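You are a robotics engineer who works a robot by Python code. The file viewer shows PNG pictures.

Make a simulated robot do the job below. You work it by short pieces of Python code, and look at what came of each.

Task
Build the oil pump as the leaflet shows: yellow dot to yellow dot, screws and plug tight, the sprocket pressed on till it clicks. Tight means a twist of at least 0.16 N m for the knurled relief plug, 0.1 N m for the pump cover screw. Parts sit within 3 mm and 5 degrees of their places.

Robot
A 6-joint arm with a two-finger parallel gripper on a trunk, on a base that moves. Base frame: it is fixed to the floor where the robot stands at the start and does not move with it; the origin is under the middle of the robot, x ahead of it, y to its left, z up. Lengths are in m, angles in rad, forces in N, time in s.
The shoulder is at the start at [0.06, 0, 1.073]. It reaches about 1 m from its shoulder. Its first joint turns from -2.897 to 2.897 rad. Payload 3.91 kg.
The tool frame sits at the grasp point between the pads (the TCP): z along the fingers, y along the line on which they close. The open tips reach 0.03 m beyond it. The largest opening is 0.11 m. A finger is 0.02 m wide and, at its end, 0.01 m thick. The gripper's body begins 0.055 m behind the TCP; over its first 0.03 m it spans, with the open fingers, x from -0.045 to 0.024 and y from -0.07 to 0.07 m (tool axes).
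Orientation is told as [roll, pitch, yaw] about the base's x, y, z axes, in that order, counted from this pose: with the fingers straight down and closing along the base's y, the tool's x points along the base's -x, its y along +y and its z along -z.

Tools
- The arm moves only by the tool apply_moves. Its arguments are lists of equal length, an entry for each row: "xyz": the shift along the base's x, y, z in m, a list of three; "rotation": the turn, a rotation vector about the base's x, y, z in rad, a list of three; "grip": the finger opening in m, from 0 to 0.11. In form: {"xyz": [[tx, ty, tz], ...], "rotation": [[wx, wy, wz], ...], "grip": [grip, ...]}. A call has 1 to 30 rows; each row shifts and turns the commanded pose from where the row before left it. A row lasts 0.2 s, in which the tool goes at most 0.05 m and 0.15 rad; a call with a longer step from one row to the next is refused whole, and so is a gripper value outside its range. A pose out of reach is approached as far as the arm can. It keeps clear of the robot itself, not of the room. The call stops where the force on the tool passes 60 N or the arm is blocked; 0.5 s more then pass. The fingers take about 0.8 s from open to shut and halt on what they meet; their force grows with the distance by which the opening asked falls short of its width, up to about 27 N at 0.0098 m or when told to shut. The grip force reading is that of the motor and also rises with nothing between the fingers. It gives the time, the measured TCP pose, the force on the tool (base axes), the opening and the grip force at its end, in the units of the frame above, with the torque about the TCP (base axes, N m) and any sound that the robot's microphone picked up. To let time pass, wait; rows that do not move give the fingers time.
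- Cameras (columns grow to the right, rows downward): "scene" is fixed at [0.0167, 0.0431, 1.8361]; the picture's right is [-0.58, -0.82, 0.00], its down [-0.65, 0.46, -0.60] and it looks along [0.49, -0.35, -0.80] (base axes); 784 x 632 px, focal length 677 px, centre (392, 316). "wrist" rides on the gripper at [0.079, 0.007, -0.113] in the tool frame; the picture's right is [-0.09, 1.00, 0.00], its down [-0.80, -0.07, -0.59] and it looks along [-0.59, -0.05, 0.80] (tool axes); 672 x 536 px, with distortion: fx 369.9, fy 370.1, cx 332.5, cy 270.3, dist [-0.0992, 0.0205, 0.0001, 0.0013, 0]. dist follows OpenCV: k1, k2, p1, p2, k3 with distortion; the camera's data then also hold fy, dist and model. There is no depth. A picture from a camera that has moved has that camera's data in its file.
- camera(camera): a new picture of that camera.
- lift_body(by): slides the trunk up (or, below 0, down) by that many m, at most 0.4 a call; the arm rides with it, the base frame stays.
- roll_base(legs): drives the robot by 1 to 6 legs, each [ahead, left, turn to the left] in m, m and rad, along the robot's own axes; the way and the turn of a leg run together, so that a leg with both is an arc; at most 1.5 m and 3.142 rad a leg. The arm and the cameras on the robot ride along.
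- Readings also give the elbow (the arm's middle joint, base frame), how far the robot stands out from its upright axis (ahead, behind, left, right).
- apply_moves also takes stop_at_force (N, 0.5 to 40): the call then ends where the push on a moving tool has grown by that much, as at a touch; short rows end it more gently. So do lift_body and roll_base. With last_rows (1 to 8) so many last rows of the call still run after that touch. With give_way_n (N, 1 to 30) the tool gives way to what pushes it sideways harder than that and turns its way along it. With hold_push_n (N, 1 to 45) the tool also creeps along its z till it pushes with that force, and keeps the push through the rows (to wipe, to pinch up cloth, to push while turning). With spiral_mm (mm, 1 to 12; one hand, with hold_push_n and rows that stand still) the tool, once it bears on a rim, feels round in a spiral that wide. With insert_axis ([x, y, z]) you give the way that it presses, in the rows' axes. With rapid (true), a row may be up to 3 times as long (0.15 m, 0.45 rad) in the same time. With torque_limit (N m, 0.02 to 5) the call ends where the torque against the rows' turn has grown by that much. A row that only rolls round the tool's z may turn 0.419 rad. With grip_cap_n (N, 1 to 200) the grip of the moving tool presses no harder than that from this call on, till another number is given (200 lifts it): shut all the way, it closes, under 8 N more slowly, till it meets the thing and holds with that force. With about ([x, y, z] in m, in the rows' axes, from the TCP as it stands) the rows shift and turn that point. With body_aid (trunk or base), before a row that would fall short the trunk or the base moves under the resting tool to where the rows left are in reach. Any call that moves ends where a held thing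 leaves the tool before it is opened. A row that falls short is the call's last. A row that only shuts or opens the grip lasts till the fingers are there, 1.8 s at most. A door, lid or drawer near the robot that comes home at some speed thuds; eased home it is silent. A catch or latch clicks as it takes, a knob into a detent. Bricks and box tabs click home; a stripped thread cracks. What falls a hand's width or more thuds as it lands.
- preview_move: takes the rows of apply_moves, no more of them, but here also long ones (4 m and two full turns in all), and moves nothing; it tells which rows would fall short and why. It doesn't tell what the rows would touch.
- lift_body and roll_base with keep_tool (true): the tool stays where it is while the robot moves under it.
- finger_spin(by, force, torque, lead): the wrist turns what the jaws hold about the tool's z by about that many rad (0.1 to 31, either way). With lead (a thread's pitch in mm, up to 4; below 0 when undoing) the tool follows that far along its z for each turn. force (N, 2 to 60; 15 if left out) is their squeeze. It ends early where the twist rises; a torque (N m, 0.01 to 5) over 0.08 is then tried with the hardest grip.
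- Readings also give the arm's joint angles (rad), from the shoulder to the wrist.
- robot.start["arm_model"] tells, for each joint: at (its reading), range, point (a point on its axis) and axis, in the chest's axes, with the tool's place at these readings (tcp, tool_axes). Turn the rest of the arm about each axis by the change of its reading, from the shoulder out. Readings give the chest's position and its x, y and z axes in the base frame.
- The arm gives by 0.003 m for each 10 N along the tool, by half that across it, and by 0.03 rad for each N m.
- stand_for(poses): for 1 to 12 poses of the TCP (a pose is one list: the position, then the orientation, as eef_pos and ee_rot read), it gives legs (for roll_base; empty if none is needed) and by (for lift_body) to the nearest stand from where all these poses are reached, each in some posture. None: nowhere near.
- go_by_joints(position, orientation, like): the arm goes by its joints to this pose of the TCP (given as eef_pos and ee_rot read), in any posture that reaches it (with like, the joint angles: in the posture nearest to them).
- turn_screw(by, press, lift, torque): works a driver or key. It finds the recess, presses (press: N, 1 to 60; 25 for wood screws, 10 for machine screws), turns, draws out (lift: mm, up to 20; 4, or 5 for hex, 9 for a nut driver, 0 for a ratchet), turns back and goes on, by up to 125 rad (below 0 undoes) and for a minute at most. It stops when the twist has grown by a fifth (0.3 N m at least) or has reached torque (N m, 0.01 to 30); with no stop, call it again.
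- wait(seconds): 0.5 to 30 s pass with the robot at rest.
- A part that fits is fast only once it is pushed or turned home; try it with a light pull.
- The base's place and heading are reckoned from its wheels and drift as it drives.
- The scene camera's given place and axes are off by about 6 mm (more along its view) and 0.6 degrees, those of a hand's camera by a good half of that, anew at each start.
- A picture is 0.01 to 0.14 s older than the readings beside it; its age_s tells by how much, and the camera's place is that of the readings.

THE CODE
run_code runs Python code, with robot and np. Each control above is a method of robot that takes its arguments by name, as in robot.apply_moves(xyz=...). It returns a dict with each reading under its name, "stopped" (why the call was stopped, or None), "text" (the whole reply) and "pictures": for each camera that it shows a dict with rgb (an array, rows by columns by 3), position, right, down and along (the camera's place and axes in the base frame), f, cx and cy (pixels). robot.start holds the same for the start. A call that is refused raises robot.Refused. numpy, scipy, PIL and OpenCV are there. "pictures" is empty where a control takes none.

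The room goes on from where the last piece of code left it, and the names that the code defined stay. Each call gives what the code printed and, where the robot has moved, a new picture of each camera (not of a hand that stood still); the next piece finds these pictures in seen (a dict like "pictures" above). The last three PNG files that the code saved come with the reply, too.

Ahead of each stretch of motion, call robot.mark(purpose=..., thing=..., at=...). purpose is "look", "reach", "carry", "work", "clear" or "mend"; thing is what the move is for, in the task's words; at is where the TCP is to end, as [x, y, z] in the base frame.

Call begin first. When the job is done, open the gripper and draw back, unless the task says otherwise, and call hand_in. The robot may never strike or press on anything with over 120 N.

Request:
begin()

```text
The code runs in /workdir/runs/start0.
clock: 0.0
eef_pos: [0.1762, -0.4344, 1.1471]
ee_rot: [0.003, 0.0, 0.001]
contact_force: [0.3, 0.2, 0.2]
wrist_torque: [0.0, 0.0, -0.04]
finger_gap: 0.1099
grip_force: 0.0
joint angles: [1.164, 0.367, 0.0, 1.461, 0.0, 1.312, -1.164]
elbow: [0.1042, -0.1005, 1.4934]
trunk travel left (down, up): [-0.488, 0.052]
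robot x, y, heading: [-0.0014, -0.001, 0.002]
stands out: [0.284, 0.28, 0.28, 0.504]
chest position: [-0.0008, -0.0017, 1.0722]
chest axes: [[1.0, 0.0, 0.0001], [0.0, 1.0, 0.0012], [-0.0001, -0.0012, 1.0]]
at 0 s; pictures: scene, wrist
```

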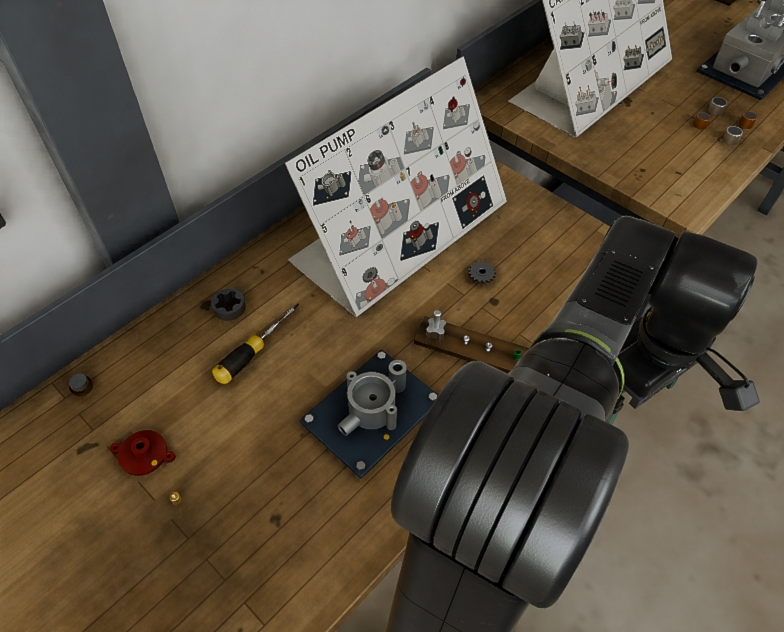

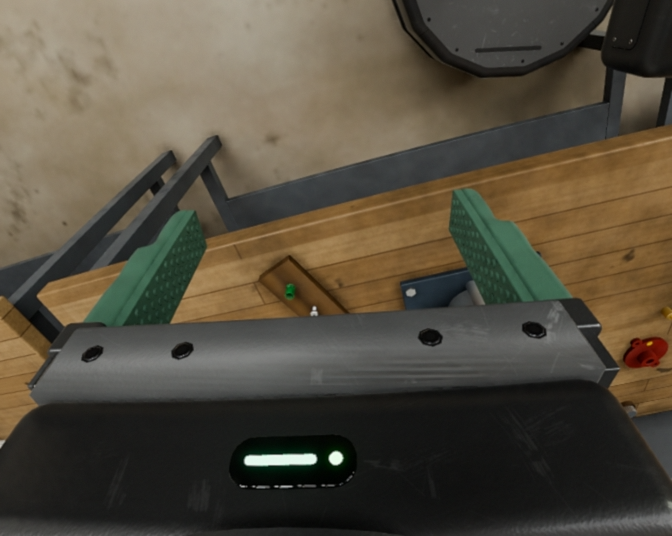

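```python
from PIL import Image
import cv2, json
print(robot.start.keys())
print(robot.start['arm_model'])
for k,p in robot.start['pictures'].items():
    print(k,{a:b for a,b in p.items() if a!='rgb'})
s=robot.start['pictures']['scene']['rgb']
def crop(img,box,sc,name):
    im=Image.fromarray(img).crop(box)
    im=im.resize((int(im.width*sc),int(im.height*sc)),Image.BICUBIC)
    im.save(name)
crop(s,(270,40,530,330),4.5,'a.png')
crop(s,(290,240,550,490),4.5,'b.png')
crop(s,(50,270,320,520),4.5,'c.png')
print([m for m in dir(robot) if not m.startswith('_')])
```

```text
dict_keys(['stopped', 'text', 'clock', 'eef_pos', 'ee_rot', 'contact_force', 'wrist_torque', 'finger_gap', 'grip_force', 'joint angles', 'elbow', 'trunk travel left (down, up)', 'robot x, y, heading', 'stands out', 'chest position', 'chest axes', 'pictures', 'arm_model'])
{'at': [1.16379, 0.36652, 0.0, 1.46154, -0.00017, 1.31319, -1.16379], 'range': [[-2.86234, 2.86234], [-1.46608, 2.05949], [0.0, 0.0], [0.03491, 2.6529], [-2.86234, 2.86234], [-2.00713, 2.00713], [-3.00197, 3.00197]], 'point': [[0.0601, 0.0011, -0.1799], [0.0601, 0.0013, 0.0001], [0.0784, -0.041, 0.1206], [0.1026, -0.0968, 0.4196], [0.1417, -0.1875, 0.342], [0.1756, -0.4308, 0.28], [0.1756, -0.4309, 0.21]], 'axis': [[-0.0001, -0.0012, -1.0], [0.9183, 0.3959, -0.0006], [0.0, 0.0, 0.0], [0.9183, 0.3959, -0.0006], [0.3828, -0.8884, -0.2534], [0.9183, 0.3959, -0.0007], [-0.0001, -0.0016, -1.0]], 'slides': [False, False, False, False, False, False, False], 'tcp': [0.1756, -0.4311, 0.075], 'tool_axes': [[-1.0, 0.0, 0.0001], [0.0, 1.0, -0.0016], [-0.0001, -0.0016, -1.0]]}
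scene {'position': array([0.0167, 0.0431, 1.8361]), 'right': array([-0.5782, -0.8159,  0.    ]), 'down': array([-0.6517,  0.4618, -0.6016]), 'along': array([ 0.4909, -0.3478, -0.7988]), 'f': 677.3, 'cx': 392.0, 'cy': 316.0, 'age_s': 0.072}
wrist {'position': array([ 0.0973, -0.4257,  1.2594]), 'right': array([0.0894, 0.996 , 0.002 ]), 'down': array([ 0.8011, -0.0731,  0.594 ]), 'along': array([ 0.5917, -0.0514, -0.8045]), 'f': 369.9, 'cx': 332.5, 'cy': 270.3, 'fy': 370.1, 'dist': array([-0.0992,  0.0205,  0.0001,  0.0013,  0.    ]), 'model': 'radial', 'age_s': 0.016}
['Refused', 'start']
at 0 s; pictures: a.png, b.png, c.png
```

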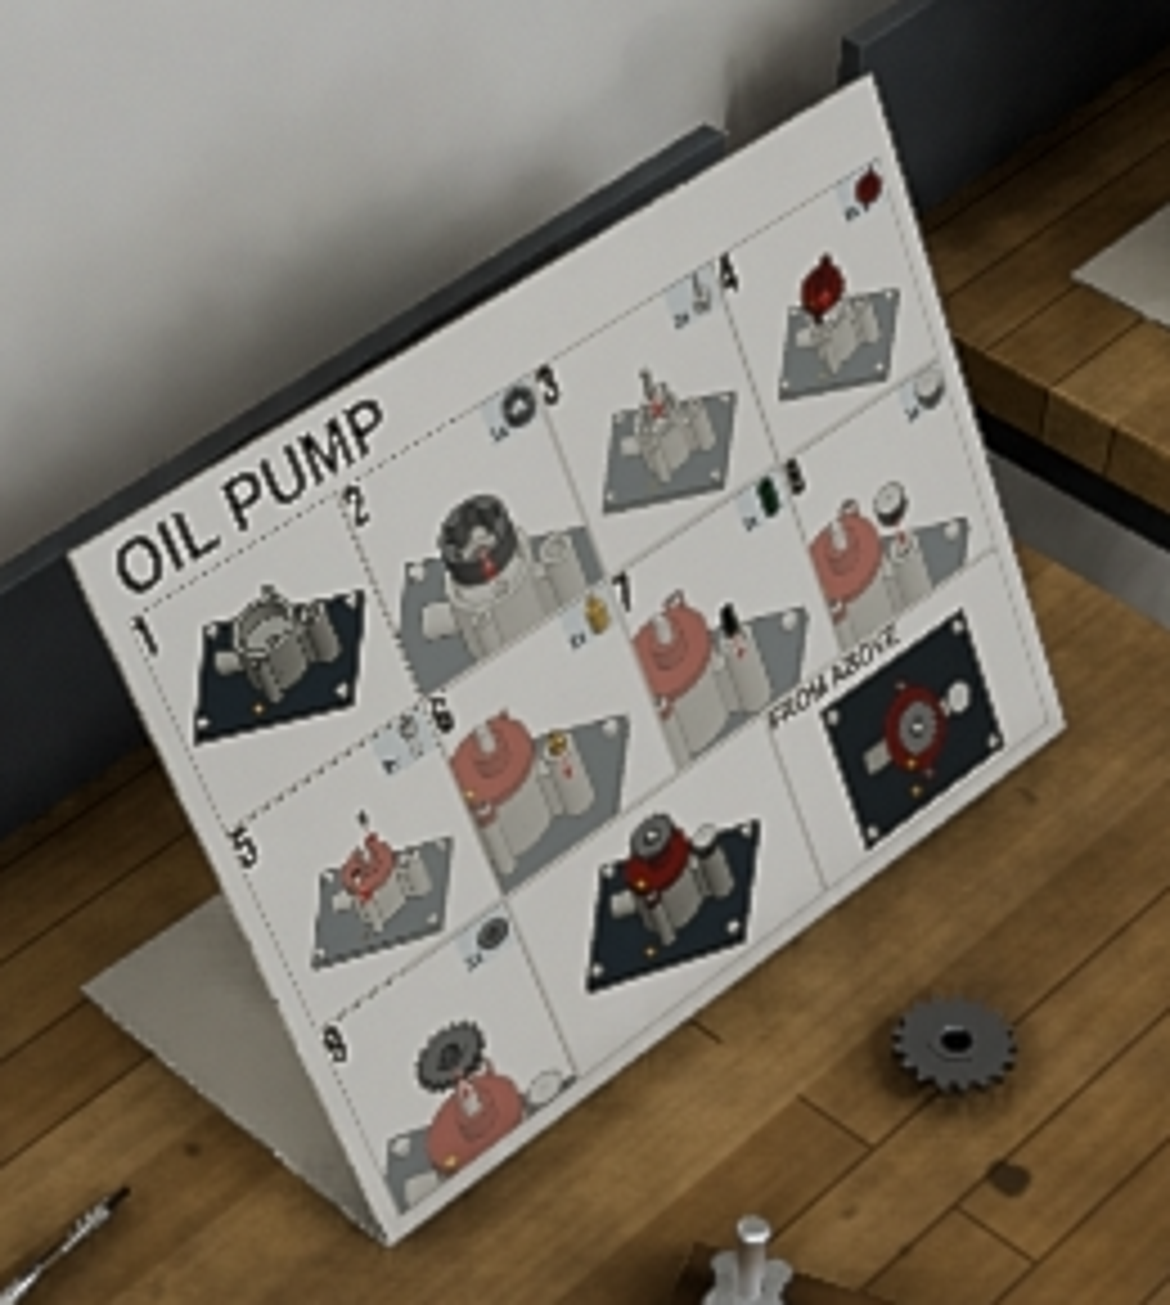

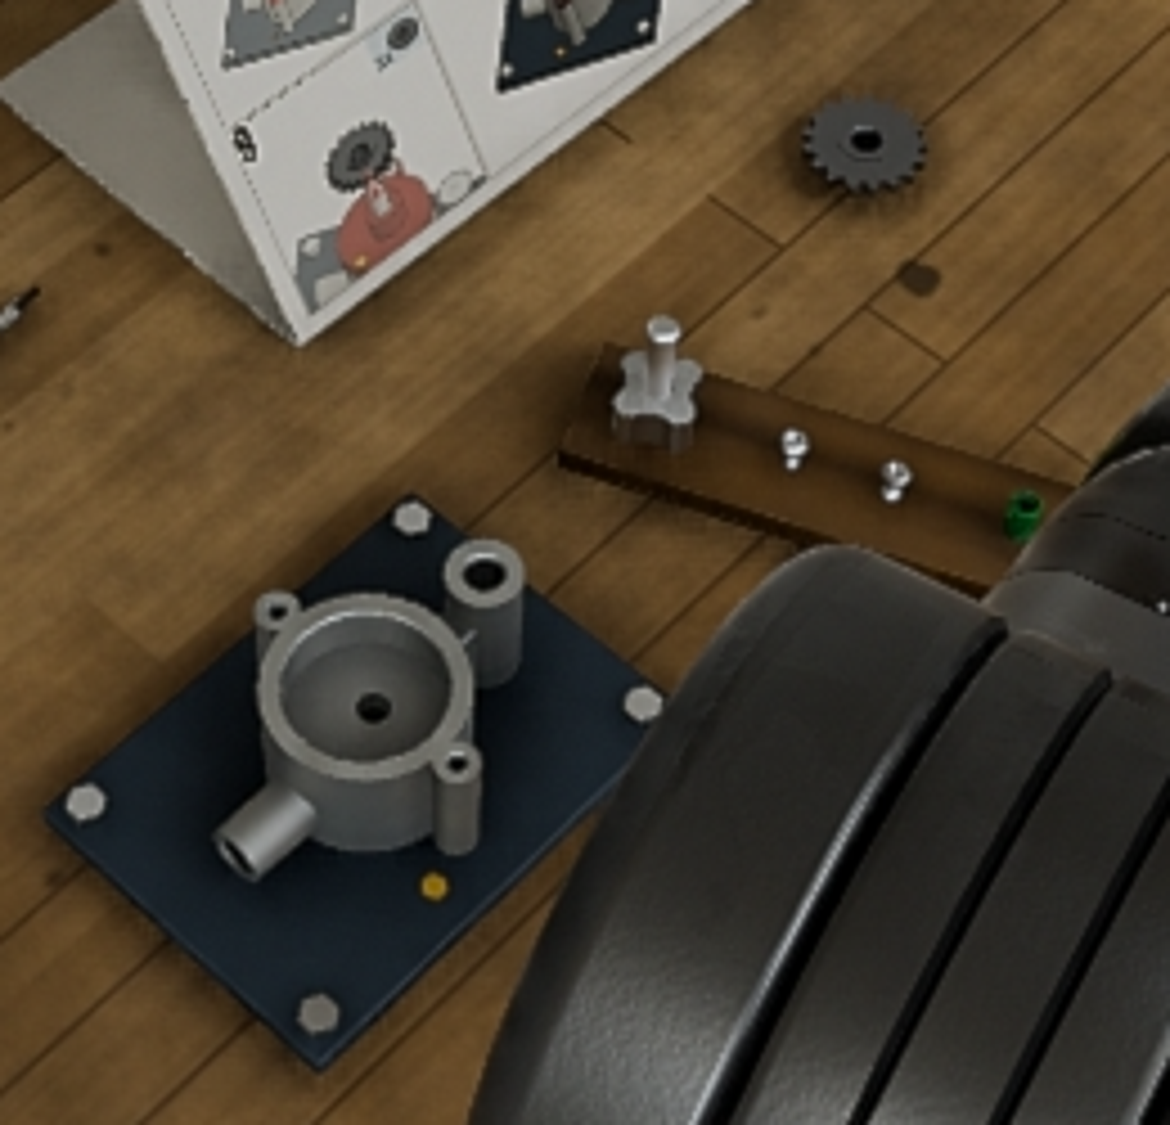

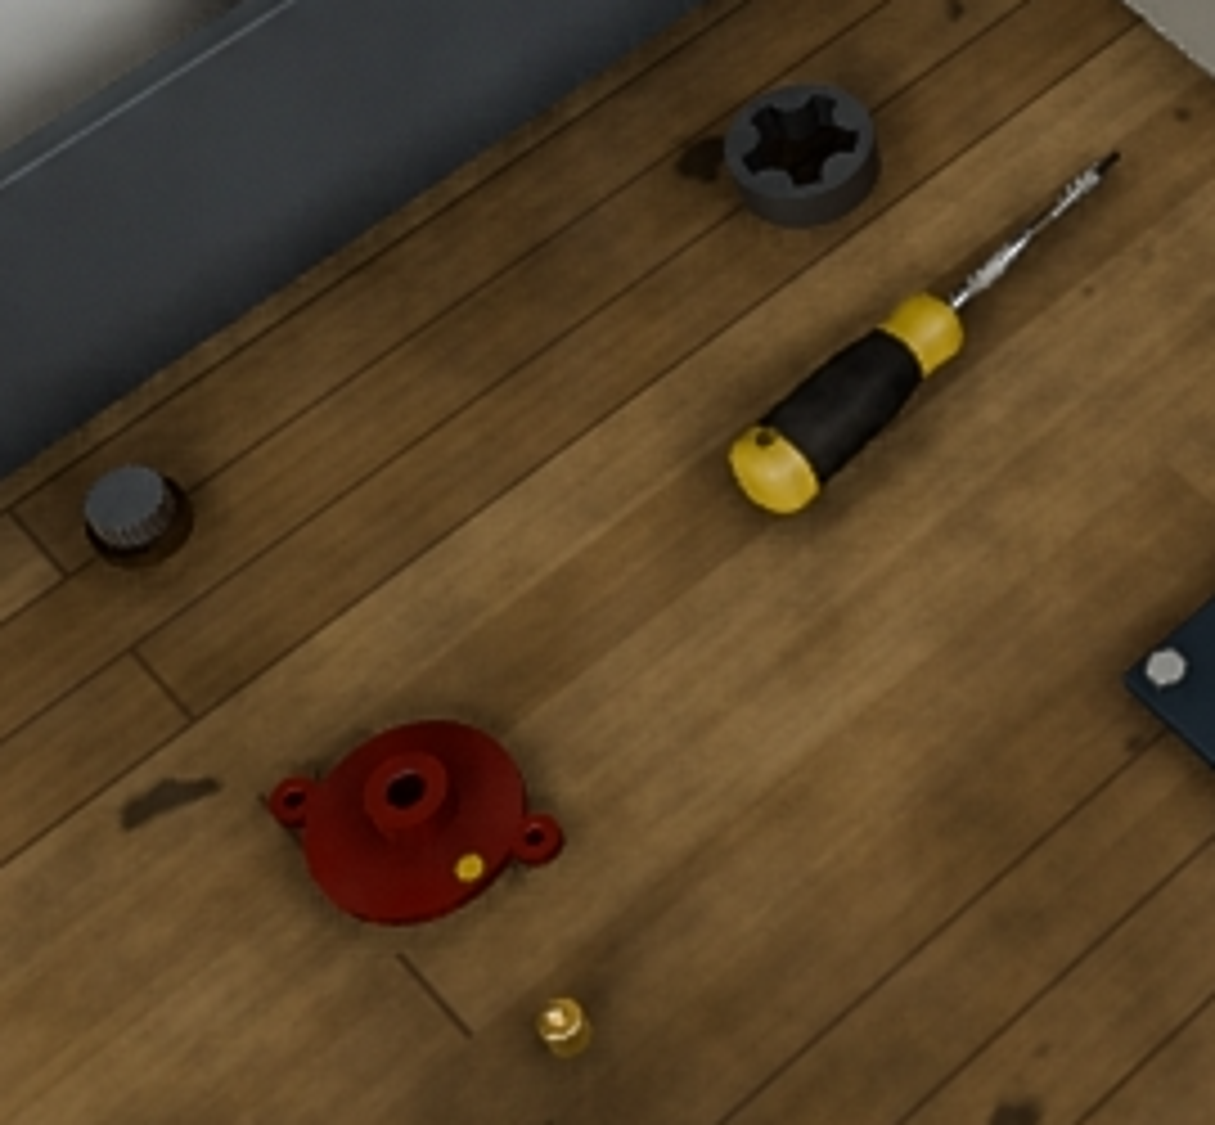

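```python
def avg(cam,n=8):
    acc=None
    for i in range(n):
        p=robot.camera(camera=cam)['pictures'][cam]
        acc=p['rgb'].astype(float) if acc is None else acc+p['rgb']
    p=dict(p); p['rgb']=np.clip(acc/n+.5,0,255).astype(np.uint8)
    return p
S0=avg('scene',8); W0=avg('wrist',4)
src=np.float32([[285.5,162.5],[464,56.5],[507,201],[357,317]])
dst=np.float32([[0,0],[1400,0],[1400,1100],[0,1100]])
H=cv2.getPerspectiveTransform(src,dst)
Image.fromarray(cv2.warpPerspective(S0['rgb'],H,(1400,1100),flags=cv2.INTER_CUBIC)).save('a.png')
crop(W0['rgb'],(240,230,500,340),5,'b.png')
crop(W0['rgb'],(570,280,672,430),7,'c.png')
```

```text
at 0 s; pictures: a.png, b.png, c.png
```

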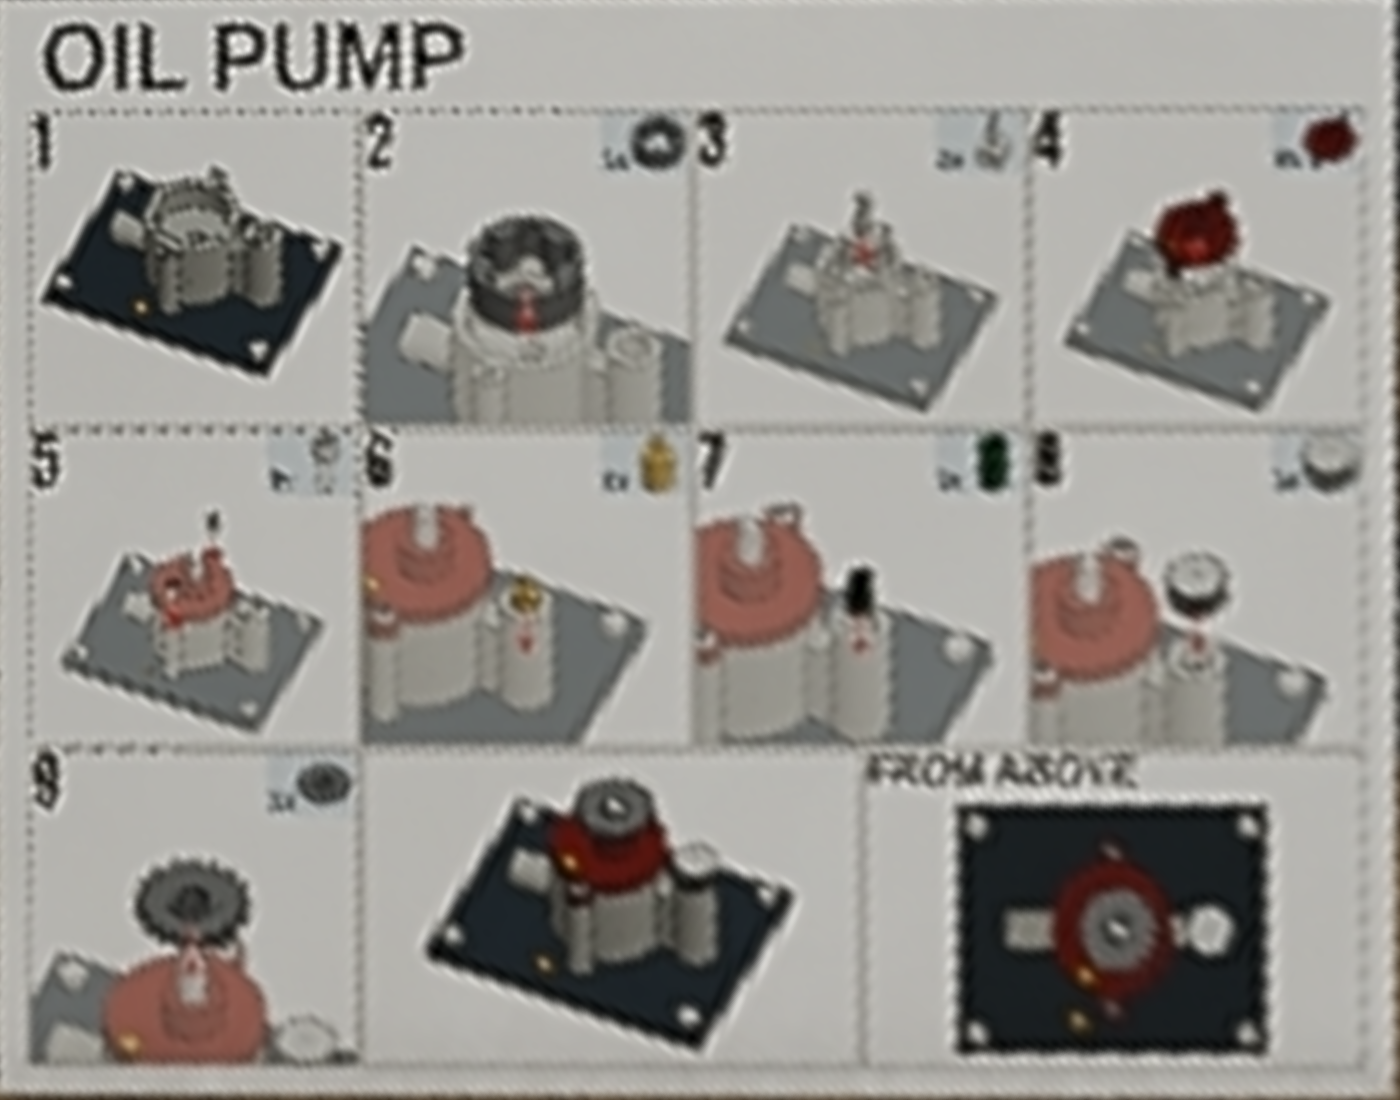

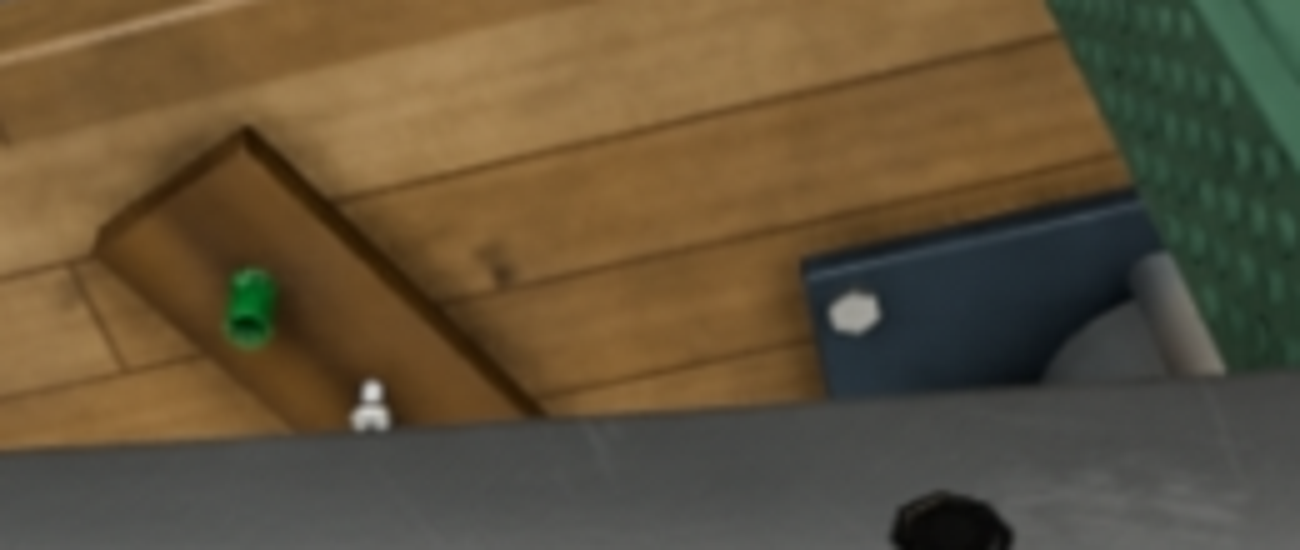

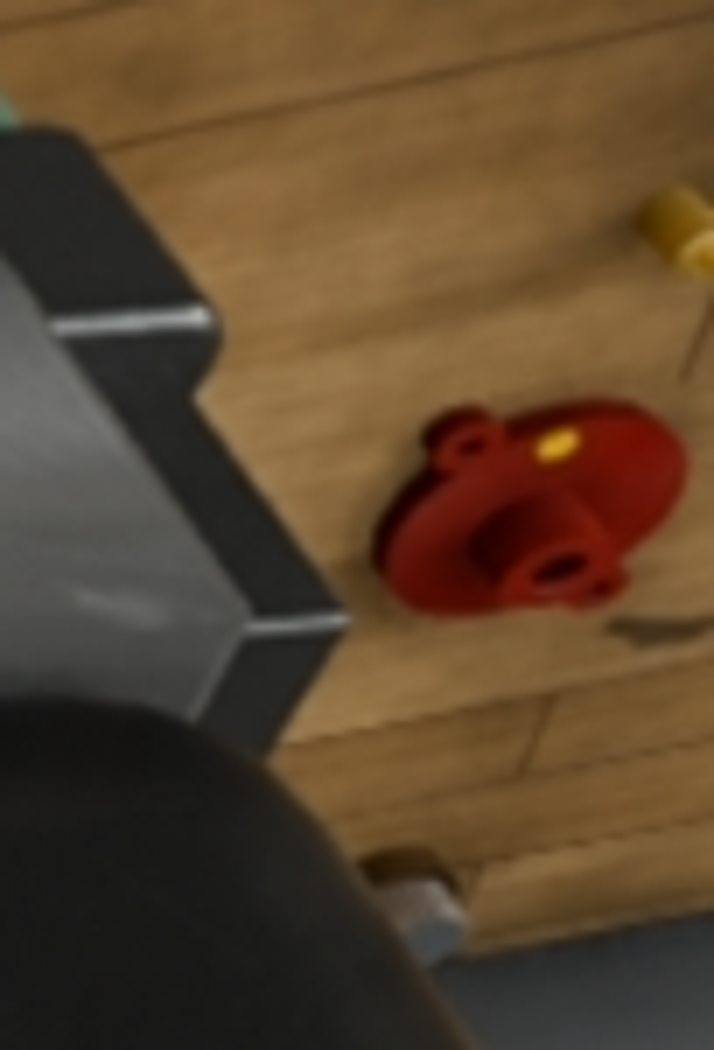

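```python
from scipy.spatial.transform import Rotation as Rot
from scipy.optimize import least_squares
np.set_printoptions(precision=4,suppress=True,linewidth=150)
def Kof(p): return np.array([[p['f'],0,p['cx']],[0,p.get('fy',p['f']),p['cy']],[0,0,1.]])
def Rof(p):
    M=np.array([p['right'],p['down'],p['along']]).T
    u,_,vt=np.linalg.svd(M); return u@vt
def ray(p,u,v):
    d=p.get('dist',None)
    if d is not None:
        xy=cv2.undistortPointsIter(np.array([[[u,v]]],float),Kof(p),np.array(d,float),None,None,(3,50,1e-9))[0,0]
    else: xy=[(u-p['cx'])/p['f'],(v-p['cy'])/p['f']]
    r=Rof(p)@np.array([xy[0],xy[1],1.]); return np.array(p['position'],float),r/np.linalg.norm(r)
def onz(p,u,v,z):
    o,r=ray(p,u,v); return o+r*(z-o[2])/r[2]
def proj(p,X):
    X=np.atleast_2d(np.array(X,float)); c=(X-p['position'])@Rof(p)
    x=c[:,0]/c[:,2]; y=c[:,1]/c[:,2]
    d=p.get('dist',None)
    if d is not None:
        k1,k2,p1,p2,k3=d; r2=x*x+y*y; k=1+k1*r2+k2*r2**2+k3*r2**3
        x,y=x*k+2*p1*x*y+p2*(r2+2*x*x), y*k+p1*(r2+2*y*y)+2*p2*x*y
    return np.stack([p['f']*x+p['cx'],p.get('fy',p['f'])*y+p['cy']],1)
def tri(obs):
    A=np.zeros((3,3));b=np.zeros(3);rs=[]
    for p,u,v in obs:
        o,r=ray(p,u,v);M=np.eye(3)-np.outer(r,r);A+=M;b+=M@o;rs.append((o,M))
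    X=np.linalg.solve(A,b)
    return X,np.array([np.linalg.norm(M@(X-o)) for o,M in rs])
print('spring',tri([(S0,290+1025/4.5,240+503/4.5),(W0,240+247/5,230+328/5)]))
print('bolt',tri([(S0,290+643/4.5,240+703/4.5),(W0,240+855/5,230+313/5)]))
print('dot',tri([(S0,50+469/4.5,270+867/4.5),(W0,570+558/7,280+444/7)]))
print('coverhole',tri([(S0,50+405/4.5,270+789/4.5),(W0,570+560/7,280+567/7)]))
print('plug',tri([(S0,50+125/4.5,270+497/4.5),(W0,570+440/7,280+935/7)]))
```

```text
spring (array([ 0.4267, -0.5147,  0.8625]), array([0.0011, 0.0011]))
bolt (array([ 0.4442, -0.3432,  0.8549]), array([0.0003, 0.0003]))
dot (array([0.602 , 0.0836, 0.854 ]), array([0.0009, 0.0009]))
coverhole (array([0.634 , 0.0894, 0.8674]), array([0.0006, 0.0006]))
plug (array([0.8025, 0.1276, 0.8704]), array([0.0006, 0.0006]))
at 0 s; pictures: none, as the robot has not moved
```

```python
def ortho(p,cx,cy,half,z,name=None,n=1000,grid=0.01,hy=None):
    # up = +x, left = +y
    hy=hy or half
    m=int(n*half/hy)
    xs=cx+half-(np.arange(m)+.5)*2*half/m; ys=cy+hy-(np.arange(n)+.5)*2*hy/n
    X,Y=np.meshgrid(xs,ys,indexing='ij')
    uv=proj(p,np.stack([X.ravel(),Y.ravel(),np.full(X.size,z)],1)).reshape(m,n,2).astype(np.float32)-0.5
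    im=cv2.remap(p['rgb'],uv[...,0],uv[...,1],cv2.INTER_CUBIC)
    if grid:
        o=im.copy()
        for x in np.arange(np.ceil((cx-half)/grid),np.floor((cx+half)/grid)+1)*grid:
            r=int((cx+half-x)/(2*half)*m); cv2.line(o,(0,r),(n,r),(0,255,255),1); cv2.putText(im,'%.3f'%x,(2,r-2),0,0.45,(255,255,255),1);cv2.putText(o,'%.3f'%x,(2,r-2),0,0.45,(255,255,255),1)
        for y in np.arange(np.ceil((cy-hy)/grid),np.floor((cy+hy)/grid)+1)*grid:
            c=int((cy+hy-y)/(2*hy)*n); cv2.line(o,(c,0),(c,m),(0,255,255),1); cv2.putText(im,'%.3f'%y,(c+2,12),0,0.45,(255,255,255),1);cv2.putText(o,'%.3f'%y,(c+2,12),0,0.45,(255,255,255),1)
        im=cv2.addWeighted(im,.75,o,.25,0)
    if name: Image.fromarray(im).save(name)
    return im
ortho(S0,0.6,-0.25,0.35,0.845,'a.png',n=1400,grid=0.05,hy=0.5)
for nm,u,v,z in [('outer',50+800/4.5,270+140/4.5,.865),('body',290+365/4.5,240+685/4.5,.90),('relief',290+484/4.5,240+573/4.5,.90),('earA',290+457/4.5,240+763/4.5,.90),('earB',290+277/4.5,240+611/4.5,.90),('inner',290+657/4.5,240+388/4.5,.875),('s1',290+794/4.5,240+442/4.5,.87),('s2',290+896/4.5,240+474/4.5,.87),('sprk',290+865/4.5,240+141/4.5,.857),('plunger',50+563/4.5,270+1020/4.5,.86),('tip',50+1118/4.5,270+155/4.5,.85),('butt',50+760/4.5,270+485/4.5,.86)]:
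    print(nm,onz(S0,u,v,z))
for u,v in [(357,317),(507,201),(289,259)]: print(onz(S0,u,v,.845))
```

```text
outer [ 0.8145 -0.1549  0.865 ]
body [ 0.487  -0.2493  0.9   ]
relief [ 0.5009 -0.3111  0.9   ]
earA [ 0.4426 -0.2578  0.9   ]
earB [ 0.5308 -0.2408  0.9   ]
inner [ 0.5443 -0.4255  0.875 ]
s1 [ 0.4958 -0.4554  0.87  ]
s2 [ 0.4615 -0.4779  0.87  ]
sprk [ 0.6059 -0.585   0.857 ]
plunger [0.5277 0.0804 0.86  ]
tip [ 0.7444 -0.2608  0.85  ]
butt [ 0.679 -0.068  0.86 ]
[ 0.6609 -0.3349  0.845 ]
[ 0.7328 -0.7604  0.845 ]
[ 0.8561 -0.3048  0.845 ]
at 0 s; pictures: a.png
```

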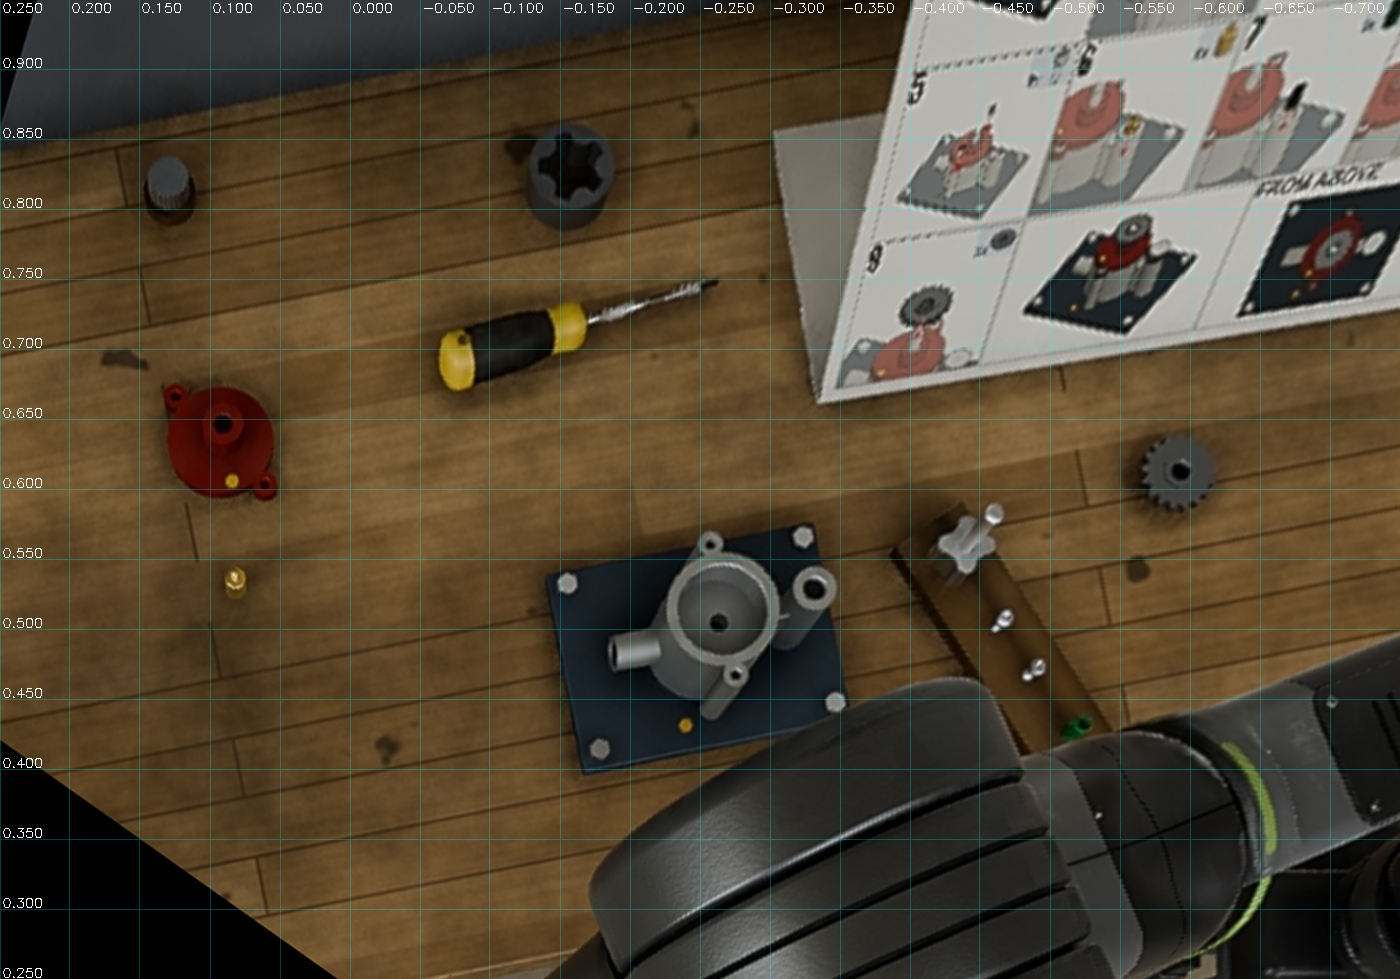

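```python
big=cv2.warpPerspective(S0['rgb'],np.diag([3,3,1.])@H,(4200,3300),flags=cv2.INTER_LANCZOS4)
g=lambda im,ga=0.6:(255*(im/255.)**ga).astype(np.uint8)
Image.fromarray(g(big[330:1290,1080:3090])).resize((1400,668)).save('a.png')
crop(g(S0['rgb']),(410,250,530,370),9,'b.png')
for P in [[0.8145,-0.155,0.88],[0.8145,-0.155,0.97],[0.8025,0.1276,0.885],[0.8025,0.1276,0.96],[0.606,-0.585,0.88],[0.487,-0.249,0.93],[0.443,-0.258,1.1]]:
    print(P,robot.stand_for(poses=[P+[0,0,0]])['text'])
```

```text
[0.8145, -0.155, 0.88] legs: [[0.15, -0.15, 0.0]]
by: -0.2
[0.8145, -0.155, 0.97] legs: [[0.15, -0.15, 0.0]]
by: -0.2
[0.8025, 0.1276, 0.885] legs: [[0.15, -0.15, 0.0]]
by: -0.2
[0.8025, 0.1276, 0.96] legs: [[0.075, -0.075, 0.0], [0.0, 0.0, 0.262]]
by: -0.1
[0.606, -0.585, 0.88] legs: [[0.075, -0.225, 0.0]]
by: -0.1
[0.487, -0.249, 0.93] legs: []
by: 0.0
[0.443, -0.258, 1.1] legs: []
by: 0.0
at 0 s; pictures: scene, wrist, a.png, b.png
```

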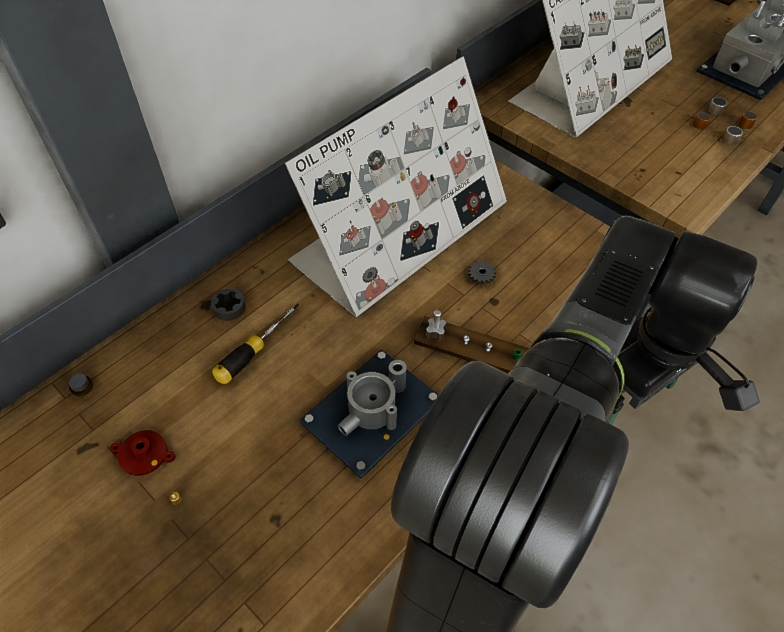

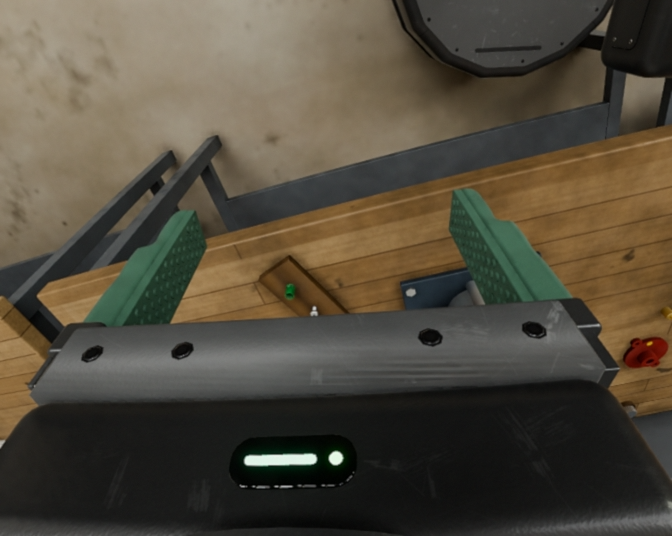

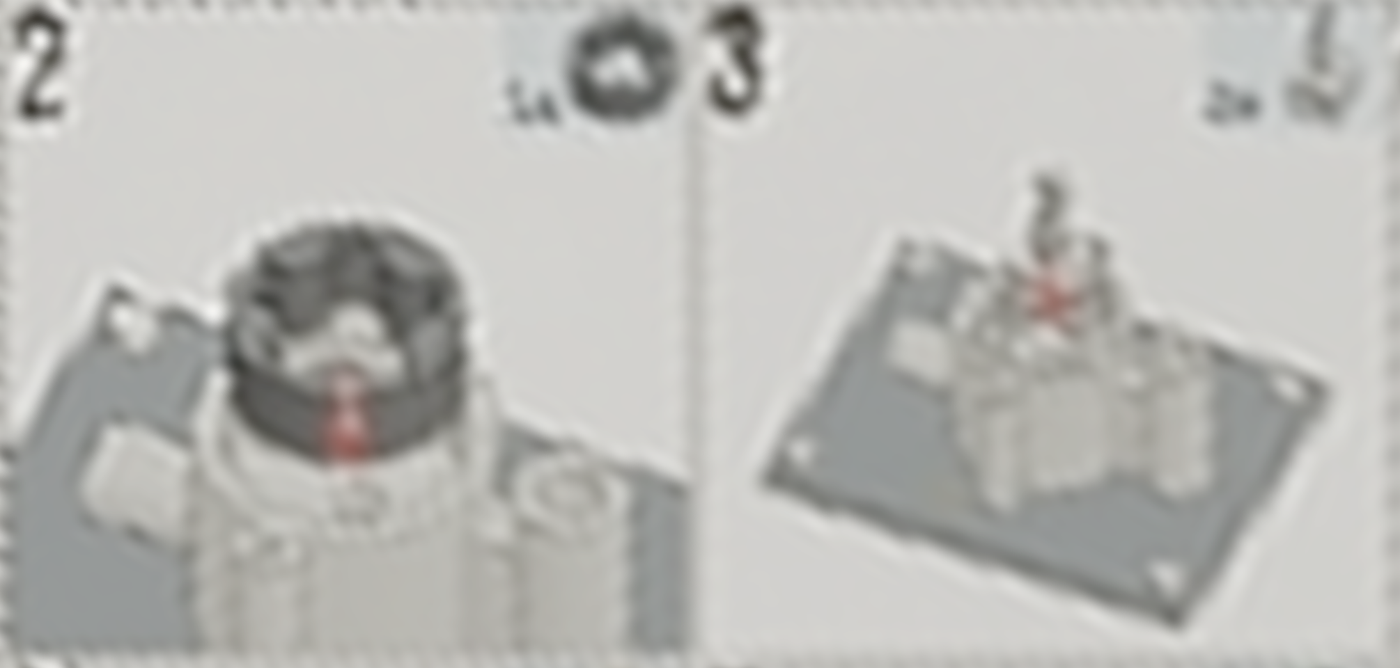

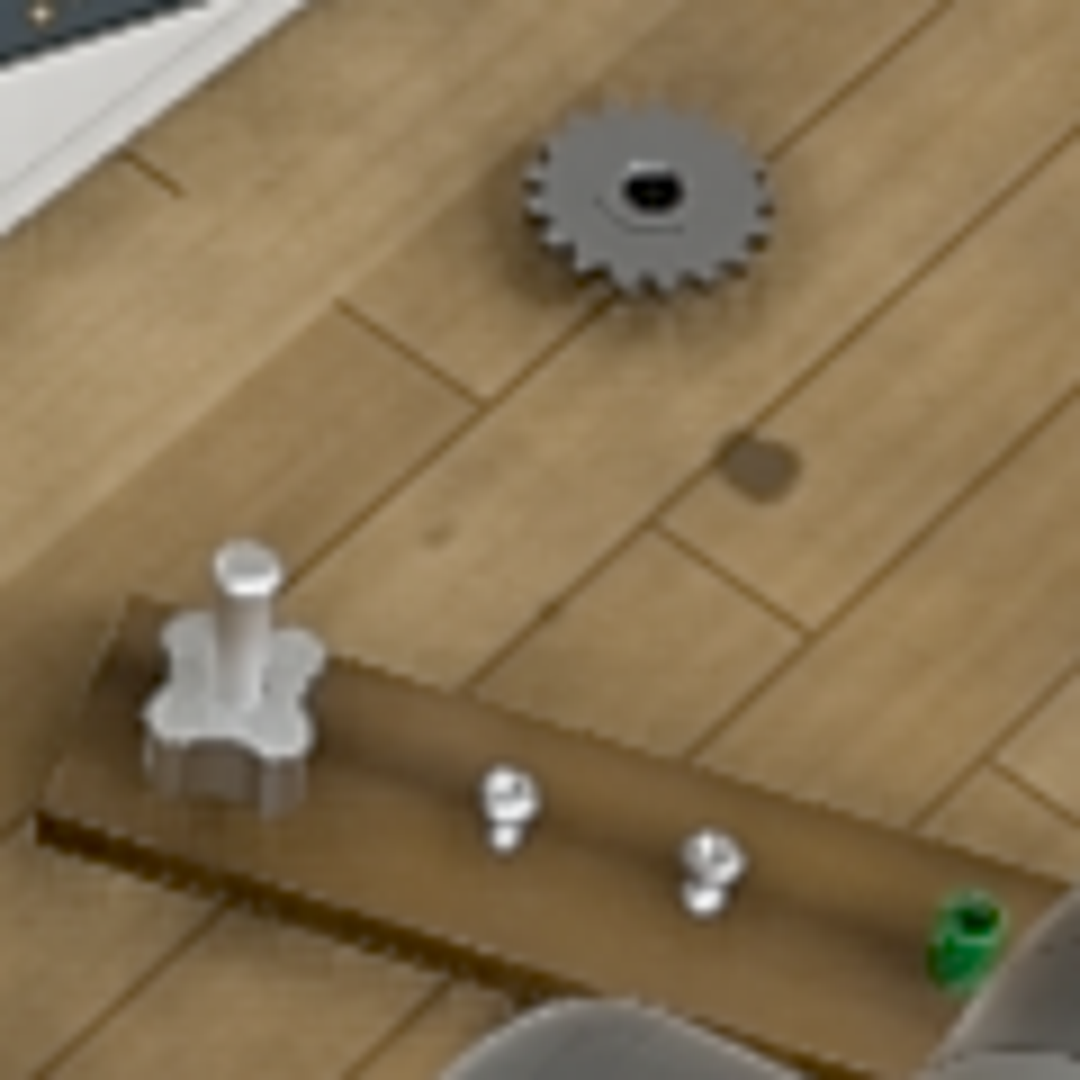

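```python
p0=np.array(robot.start['eef_pos'])
for P in [[0.8145,-0.155,0.88],[0.8145,-0.155,0.97],[0.8025,0.1276,0.885],[0.606,-0.585,0.88]]:
    r=robot.preview_move(xyz=[list(np.array([0.49,-0.3,1.05])-p0),list(np.array(P)-[0.49,-0.3,1.05])],rotation=[[0,0,0]]*2,grip=[0.1]*2)
    print(P,r['text'])
print(robot.stand_for(poses=[P+[0,0,0] for P in [[0.8145,-0.155,0.88],[0.8145,-0.155,0.97],[0.8025,0.1276,0.885],[0.8025,0.1276,0.96],[0.606,-0.585,0.88],[0.487,-0.249,0.93],[0.443,-0.258,1.1]]])['text'])
# bench edge
for u,v in [(672,125),(450,176),(230,232),(50,284)]: print(onz(W0,u,v,.845))
for u,v in [(305,632),(405,552)]: print(onz(S0,u,v,.845))
for z in (0.1,0.15,0.2,0.25):
  print(z,[onz(W0,u,v,z) for u,v in [(605,104),(230,200)]])
print([onz(W0,u,v,0) for u,v in [(214,137),(168,152),(612,62)]])
```

```text
[0.8145, -0.155, 0.88] every row is in reach
[0.8145, -0.155, 0.97] every row is in reach
[0.8025, 0.1276, 0.885] every row is in reach
[0.606, -0.585, 0.88] would fall short: row 2 (row 2: joint 3 at its end (1 is at the shoulder); short by 0.011 m and 0.0 rad; no clear posture reaches the last pose from here; it does with the base 0.1 m ahead and 0.0 to the left; it does with the tool turned by [-0.524, 0.0, 0.0] rad about the base axes; with body_aid the robot looks for a place from which the rows are in reach)
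legs: [[0.15, -0.15, 0.0]]
by: -0.2
[ 0.2293 -0.0422  0.845 ]
[ 0.2761 -0.3008  0.845 ]
[ 0.3281 -0.5799  0.845 ]
[ 0.3888 -0.8827  0.845 ]
[0.2564 0.0178 0.845 ]
[ 0.2651 -0.156   0.845 ]
0.1 [array([0.3911, 0.3937, 0.1   ]), array([ 0.6177, -0.8254,  0.1   ])]
0.15 [array([0.3784, 0.3583, 0.15  ]), array([ 0.5953, -0.8081,  0.15  ])]
0.2 [array([0.3657, 0.323 , 0.2   ]), array([ 0.5728, -0.7909,  0.2   ])]
0.25 [array([0.3531, 0.2876, 0.25  ]), array([ 0.5504, -0.7737,  0.25  ])]
[array([ 0.4252, -0.8581,  0.    ]), array([ 0.4575, -1.0355,  0.    ]), array([0.2865, 0.4483, 0.    ])]
at 0 s; pictures: scene, wrist
```

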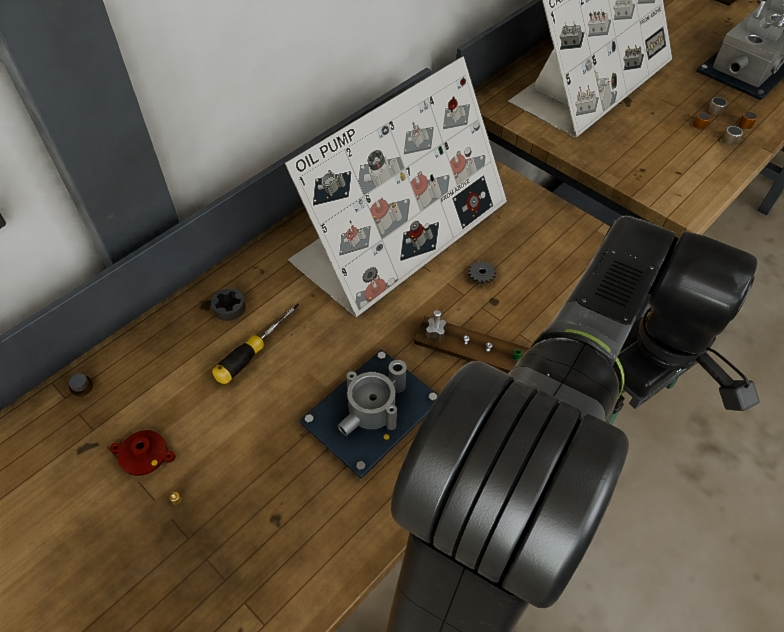

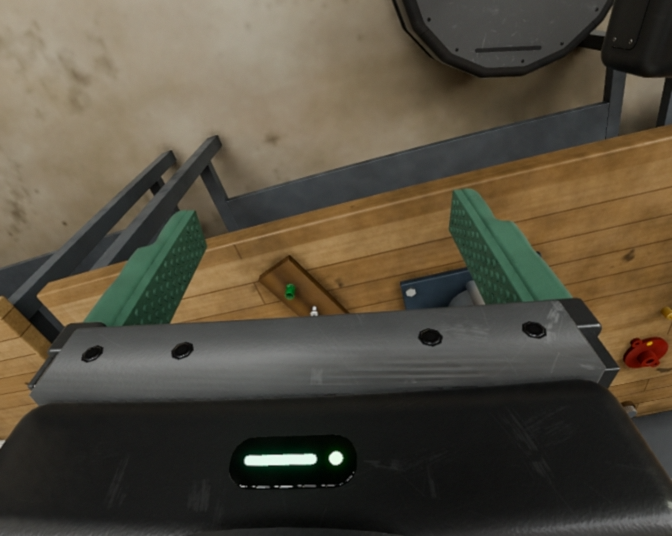

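```python
for z in (0.7,0.75,0.8,0.85,0.9): print(z,onz(W0,606,68,z),onz(W0,670,77,z))
print(onz(W0,500,76,0.2),onz(W0,393,5,0.2),onz(W0,500,76,0.3),onz(W0,393,5,0.3))
crop(g(W0['rgb']),(372,0,672,220),4,'a.png')
```

```text
0.7 [ 0.1889 -0.0441  0.7   ] [0.2047 0.0588 0.7   ]
0.75 [ 0.1807 -0.0782  0.75  ] [0.1951 0.0155 0.75  ]
0.8 [ 0.1726 -0.1123  0.8   ] [ 0.1855 -0.0278  0.8   ]
0.85 [ 0.1644 -0.1464  0.85  ] [ 0.1759 -0.0711  0.85  ]
0.9 [ 0.1562 -0.1805  0.9   ] [ 0.1663 -0.1144  0.9   ]
[0.2786 0.006  0.2   ] [ 0.0984 -0.2779  0.2   ] [ 0.2615 -0.0348  0.3   ] [ 0.0983 -0.2919  0.3   ]
at 0 s; pictures: a.png
```

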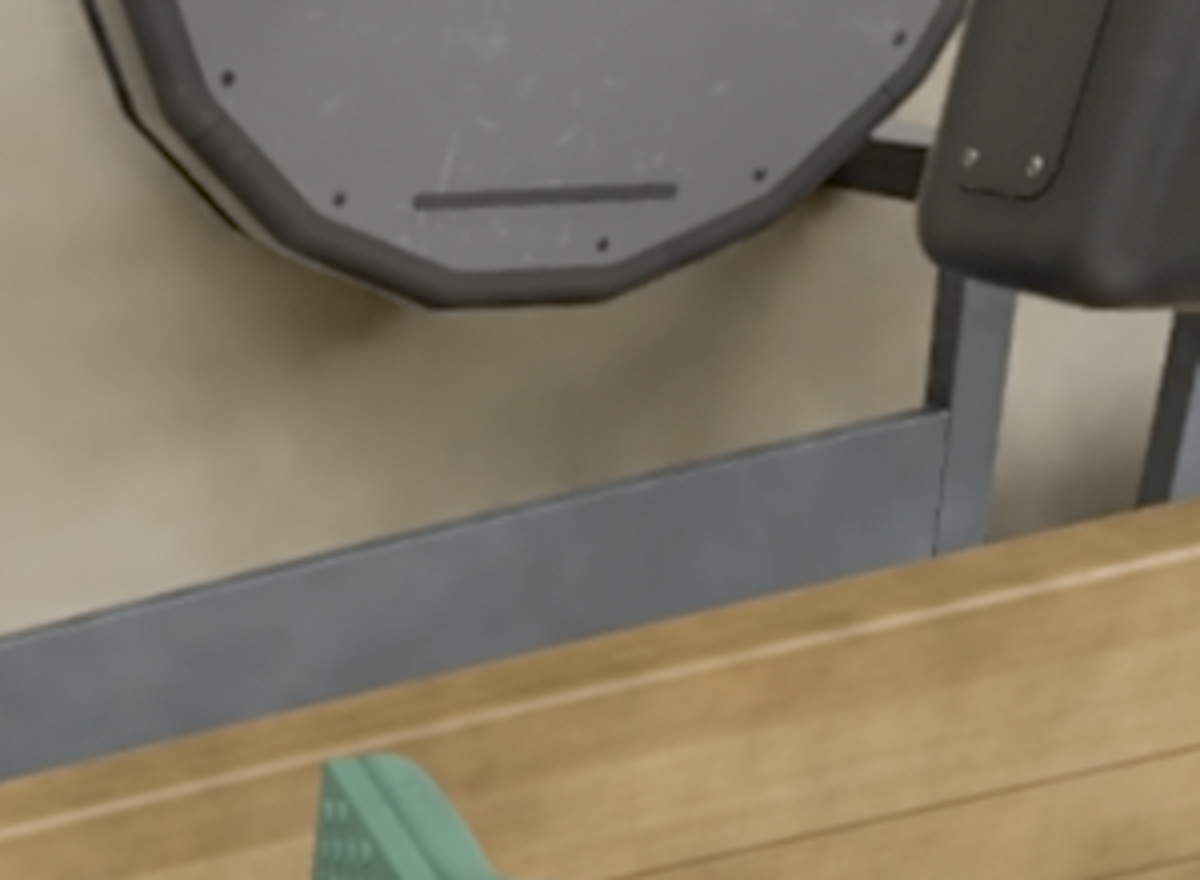

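```python
robot.mark(purpose='reach',thing='outer rotor',at=[0.19,-0.544,1.147])
r=robot.roll_base(legs=[[0.014,-0.11,0]])
print(r['text'])
for k,p in r['pictures'].items(): print(k,{a:b for a,b in p.items() if a!='rgb'})
```

```text
clock: 1.5
eef_pos: [0.1887, -0.5461, 1.1465]
ee_rot: [0.004, 0.0, 0.001]
contact_force: [0.4, -0.4, 0.0]
wrist_torque: [0.01, -0.01, 0.0]
finger_gap: 0.1099
grip_force: 0.0
joint angles: [1.164, 0.368, 0.0, 1.461, 0.0, 1.314, -1.164]
elbow: [0.1186, -0.2121, 1.4905]
trunk travel left (down, up): [-0.488, 0.052]
robot x, y, heading: [0.0195, -0.1097, -0.003]
stands out: [0.285, 0.28, 0.28, 0.505]
chest position: [0.0138, -0.112, 1.073]
chest axes: [[1.0, -0.0008, 0.0], [0.0008, 1.0, 0.0015], [0.0, -0.0015, 1.0]]
at 2 s; pictures: scene, wrist
```

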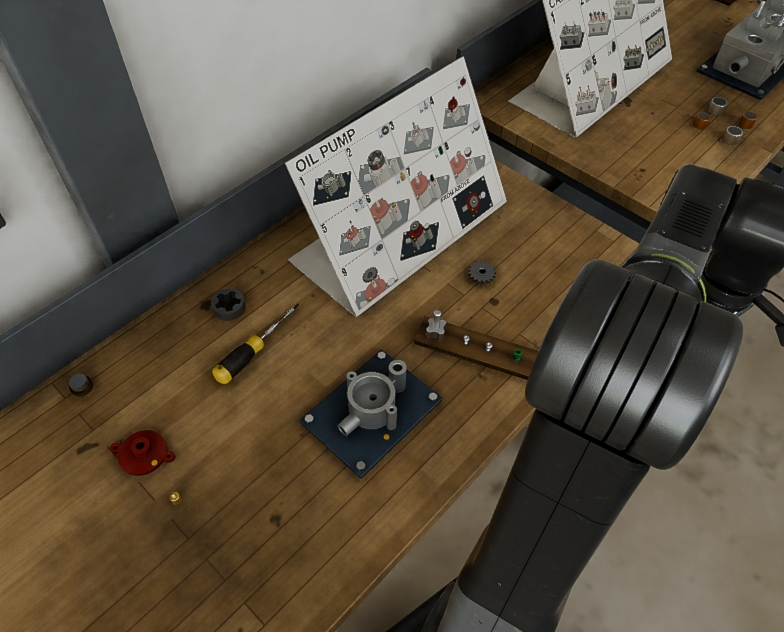

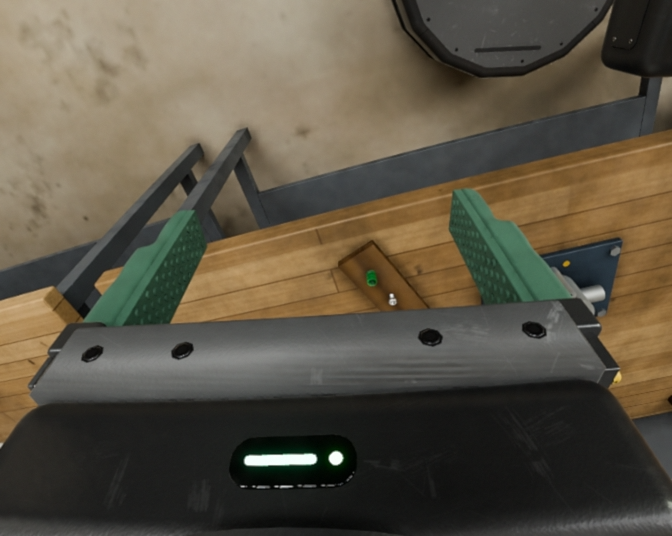

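```python
R0=np.diag([-1.,1,-1])
def Rt(rpy): return Rot.from_euler('xyz',rpy).as_matrix()@R0
def snap(cam='wrist',n=4):
    acc=None
    for i in range(n):
        rr=robot.camera(camera=cam); p=rr['pictures'][cam]
        acc=p['rgb'].astype(float) if acc is None else acc+p['rgb']
    p=dict(p); p['rgb']=np.clip(acc/n+.5,0,255).astype(np.uint8); p['rd']={k:v for k,v in rr.items() if k!='pictures'}
    return p
W1=snap(); S1=snap('scene',8)
print(W1['rd'])
for W,rd in ((W0,robot.start),(W1,r)):
    R=Rt(rd['ee_rot']); print(rd['eef_pos'],rd['ee_rot'],W['position'],R.T@(W['position']-rd['eef_pos'])); print((R.T@Rof(W)).T); print(Rof(W).T)
print(repr(W1['position'].tolist()),W1['right'].tolist())
```

```text
{'stopped': None, 'text': 'taken', 'taken': ''}
[0.1762, -0.4344, 1.1471] [0.003, 0.0, 0.001] [ 0.0973 -0.4257  1.2594] [ 0.0789  0.0091 -0.1123]
[[-0.0904  0.9959  0.0009]
 [-0.8011 -0.0721 -0.5942]
 [-0.5917 -0.0545  0.8043]]
[[ 0.0894  0.996   0.002 ]
 [ 0.8012 -0.0731  0.594 ]
 [ 0.5917 -0.0515 -0.8045]]
[0.1887, -0.5461, 1.1465] [0.004, 0.0, 0.001] [ 0.1101 -0.5384  1.2598] [ 0.0786  0.0082 -0.1133]
[[-0.0902  0.9959  0.0014]
 [-0.8012 -0.0718 -0.594 ]
 [-0.5915 -0.0547  0.8045]]
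[[ 0.0892  0.996   0.0026]
 [ 0.8013 -0.0734  0.5937]
 [ 0.5915 -0.0509 -0.8047]]
[0.1101, -0.5384, 1.2598] [0.0892, 0.996, 0.0026]
at 2 s; pictures: none, as the robot has not moved
```

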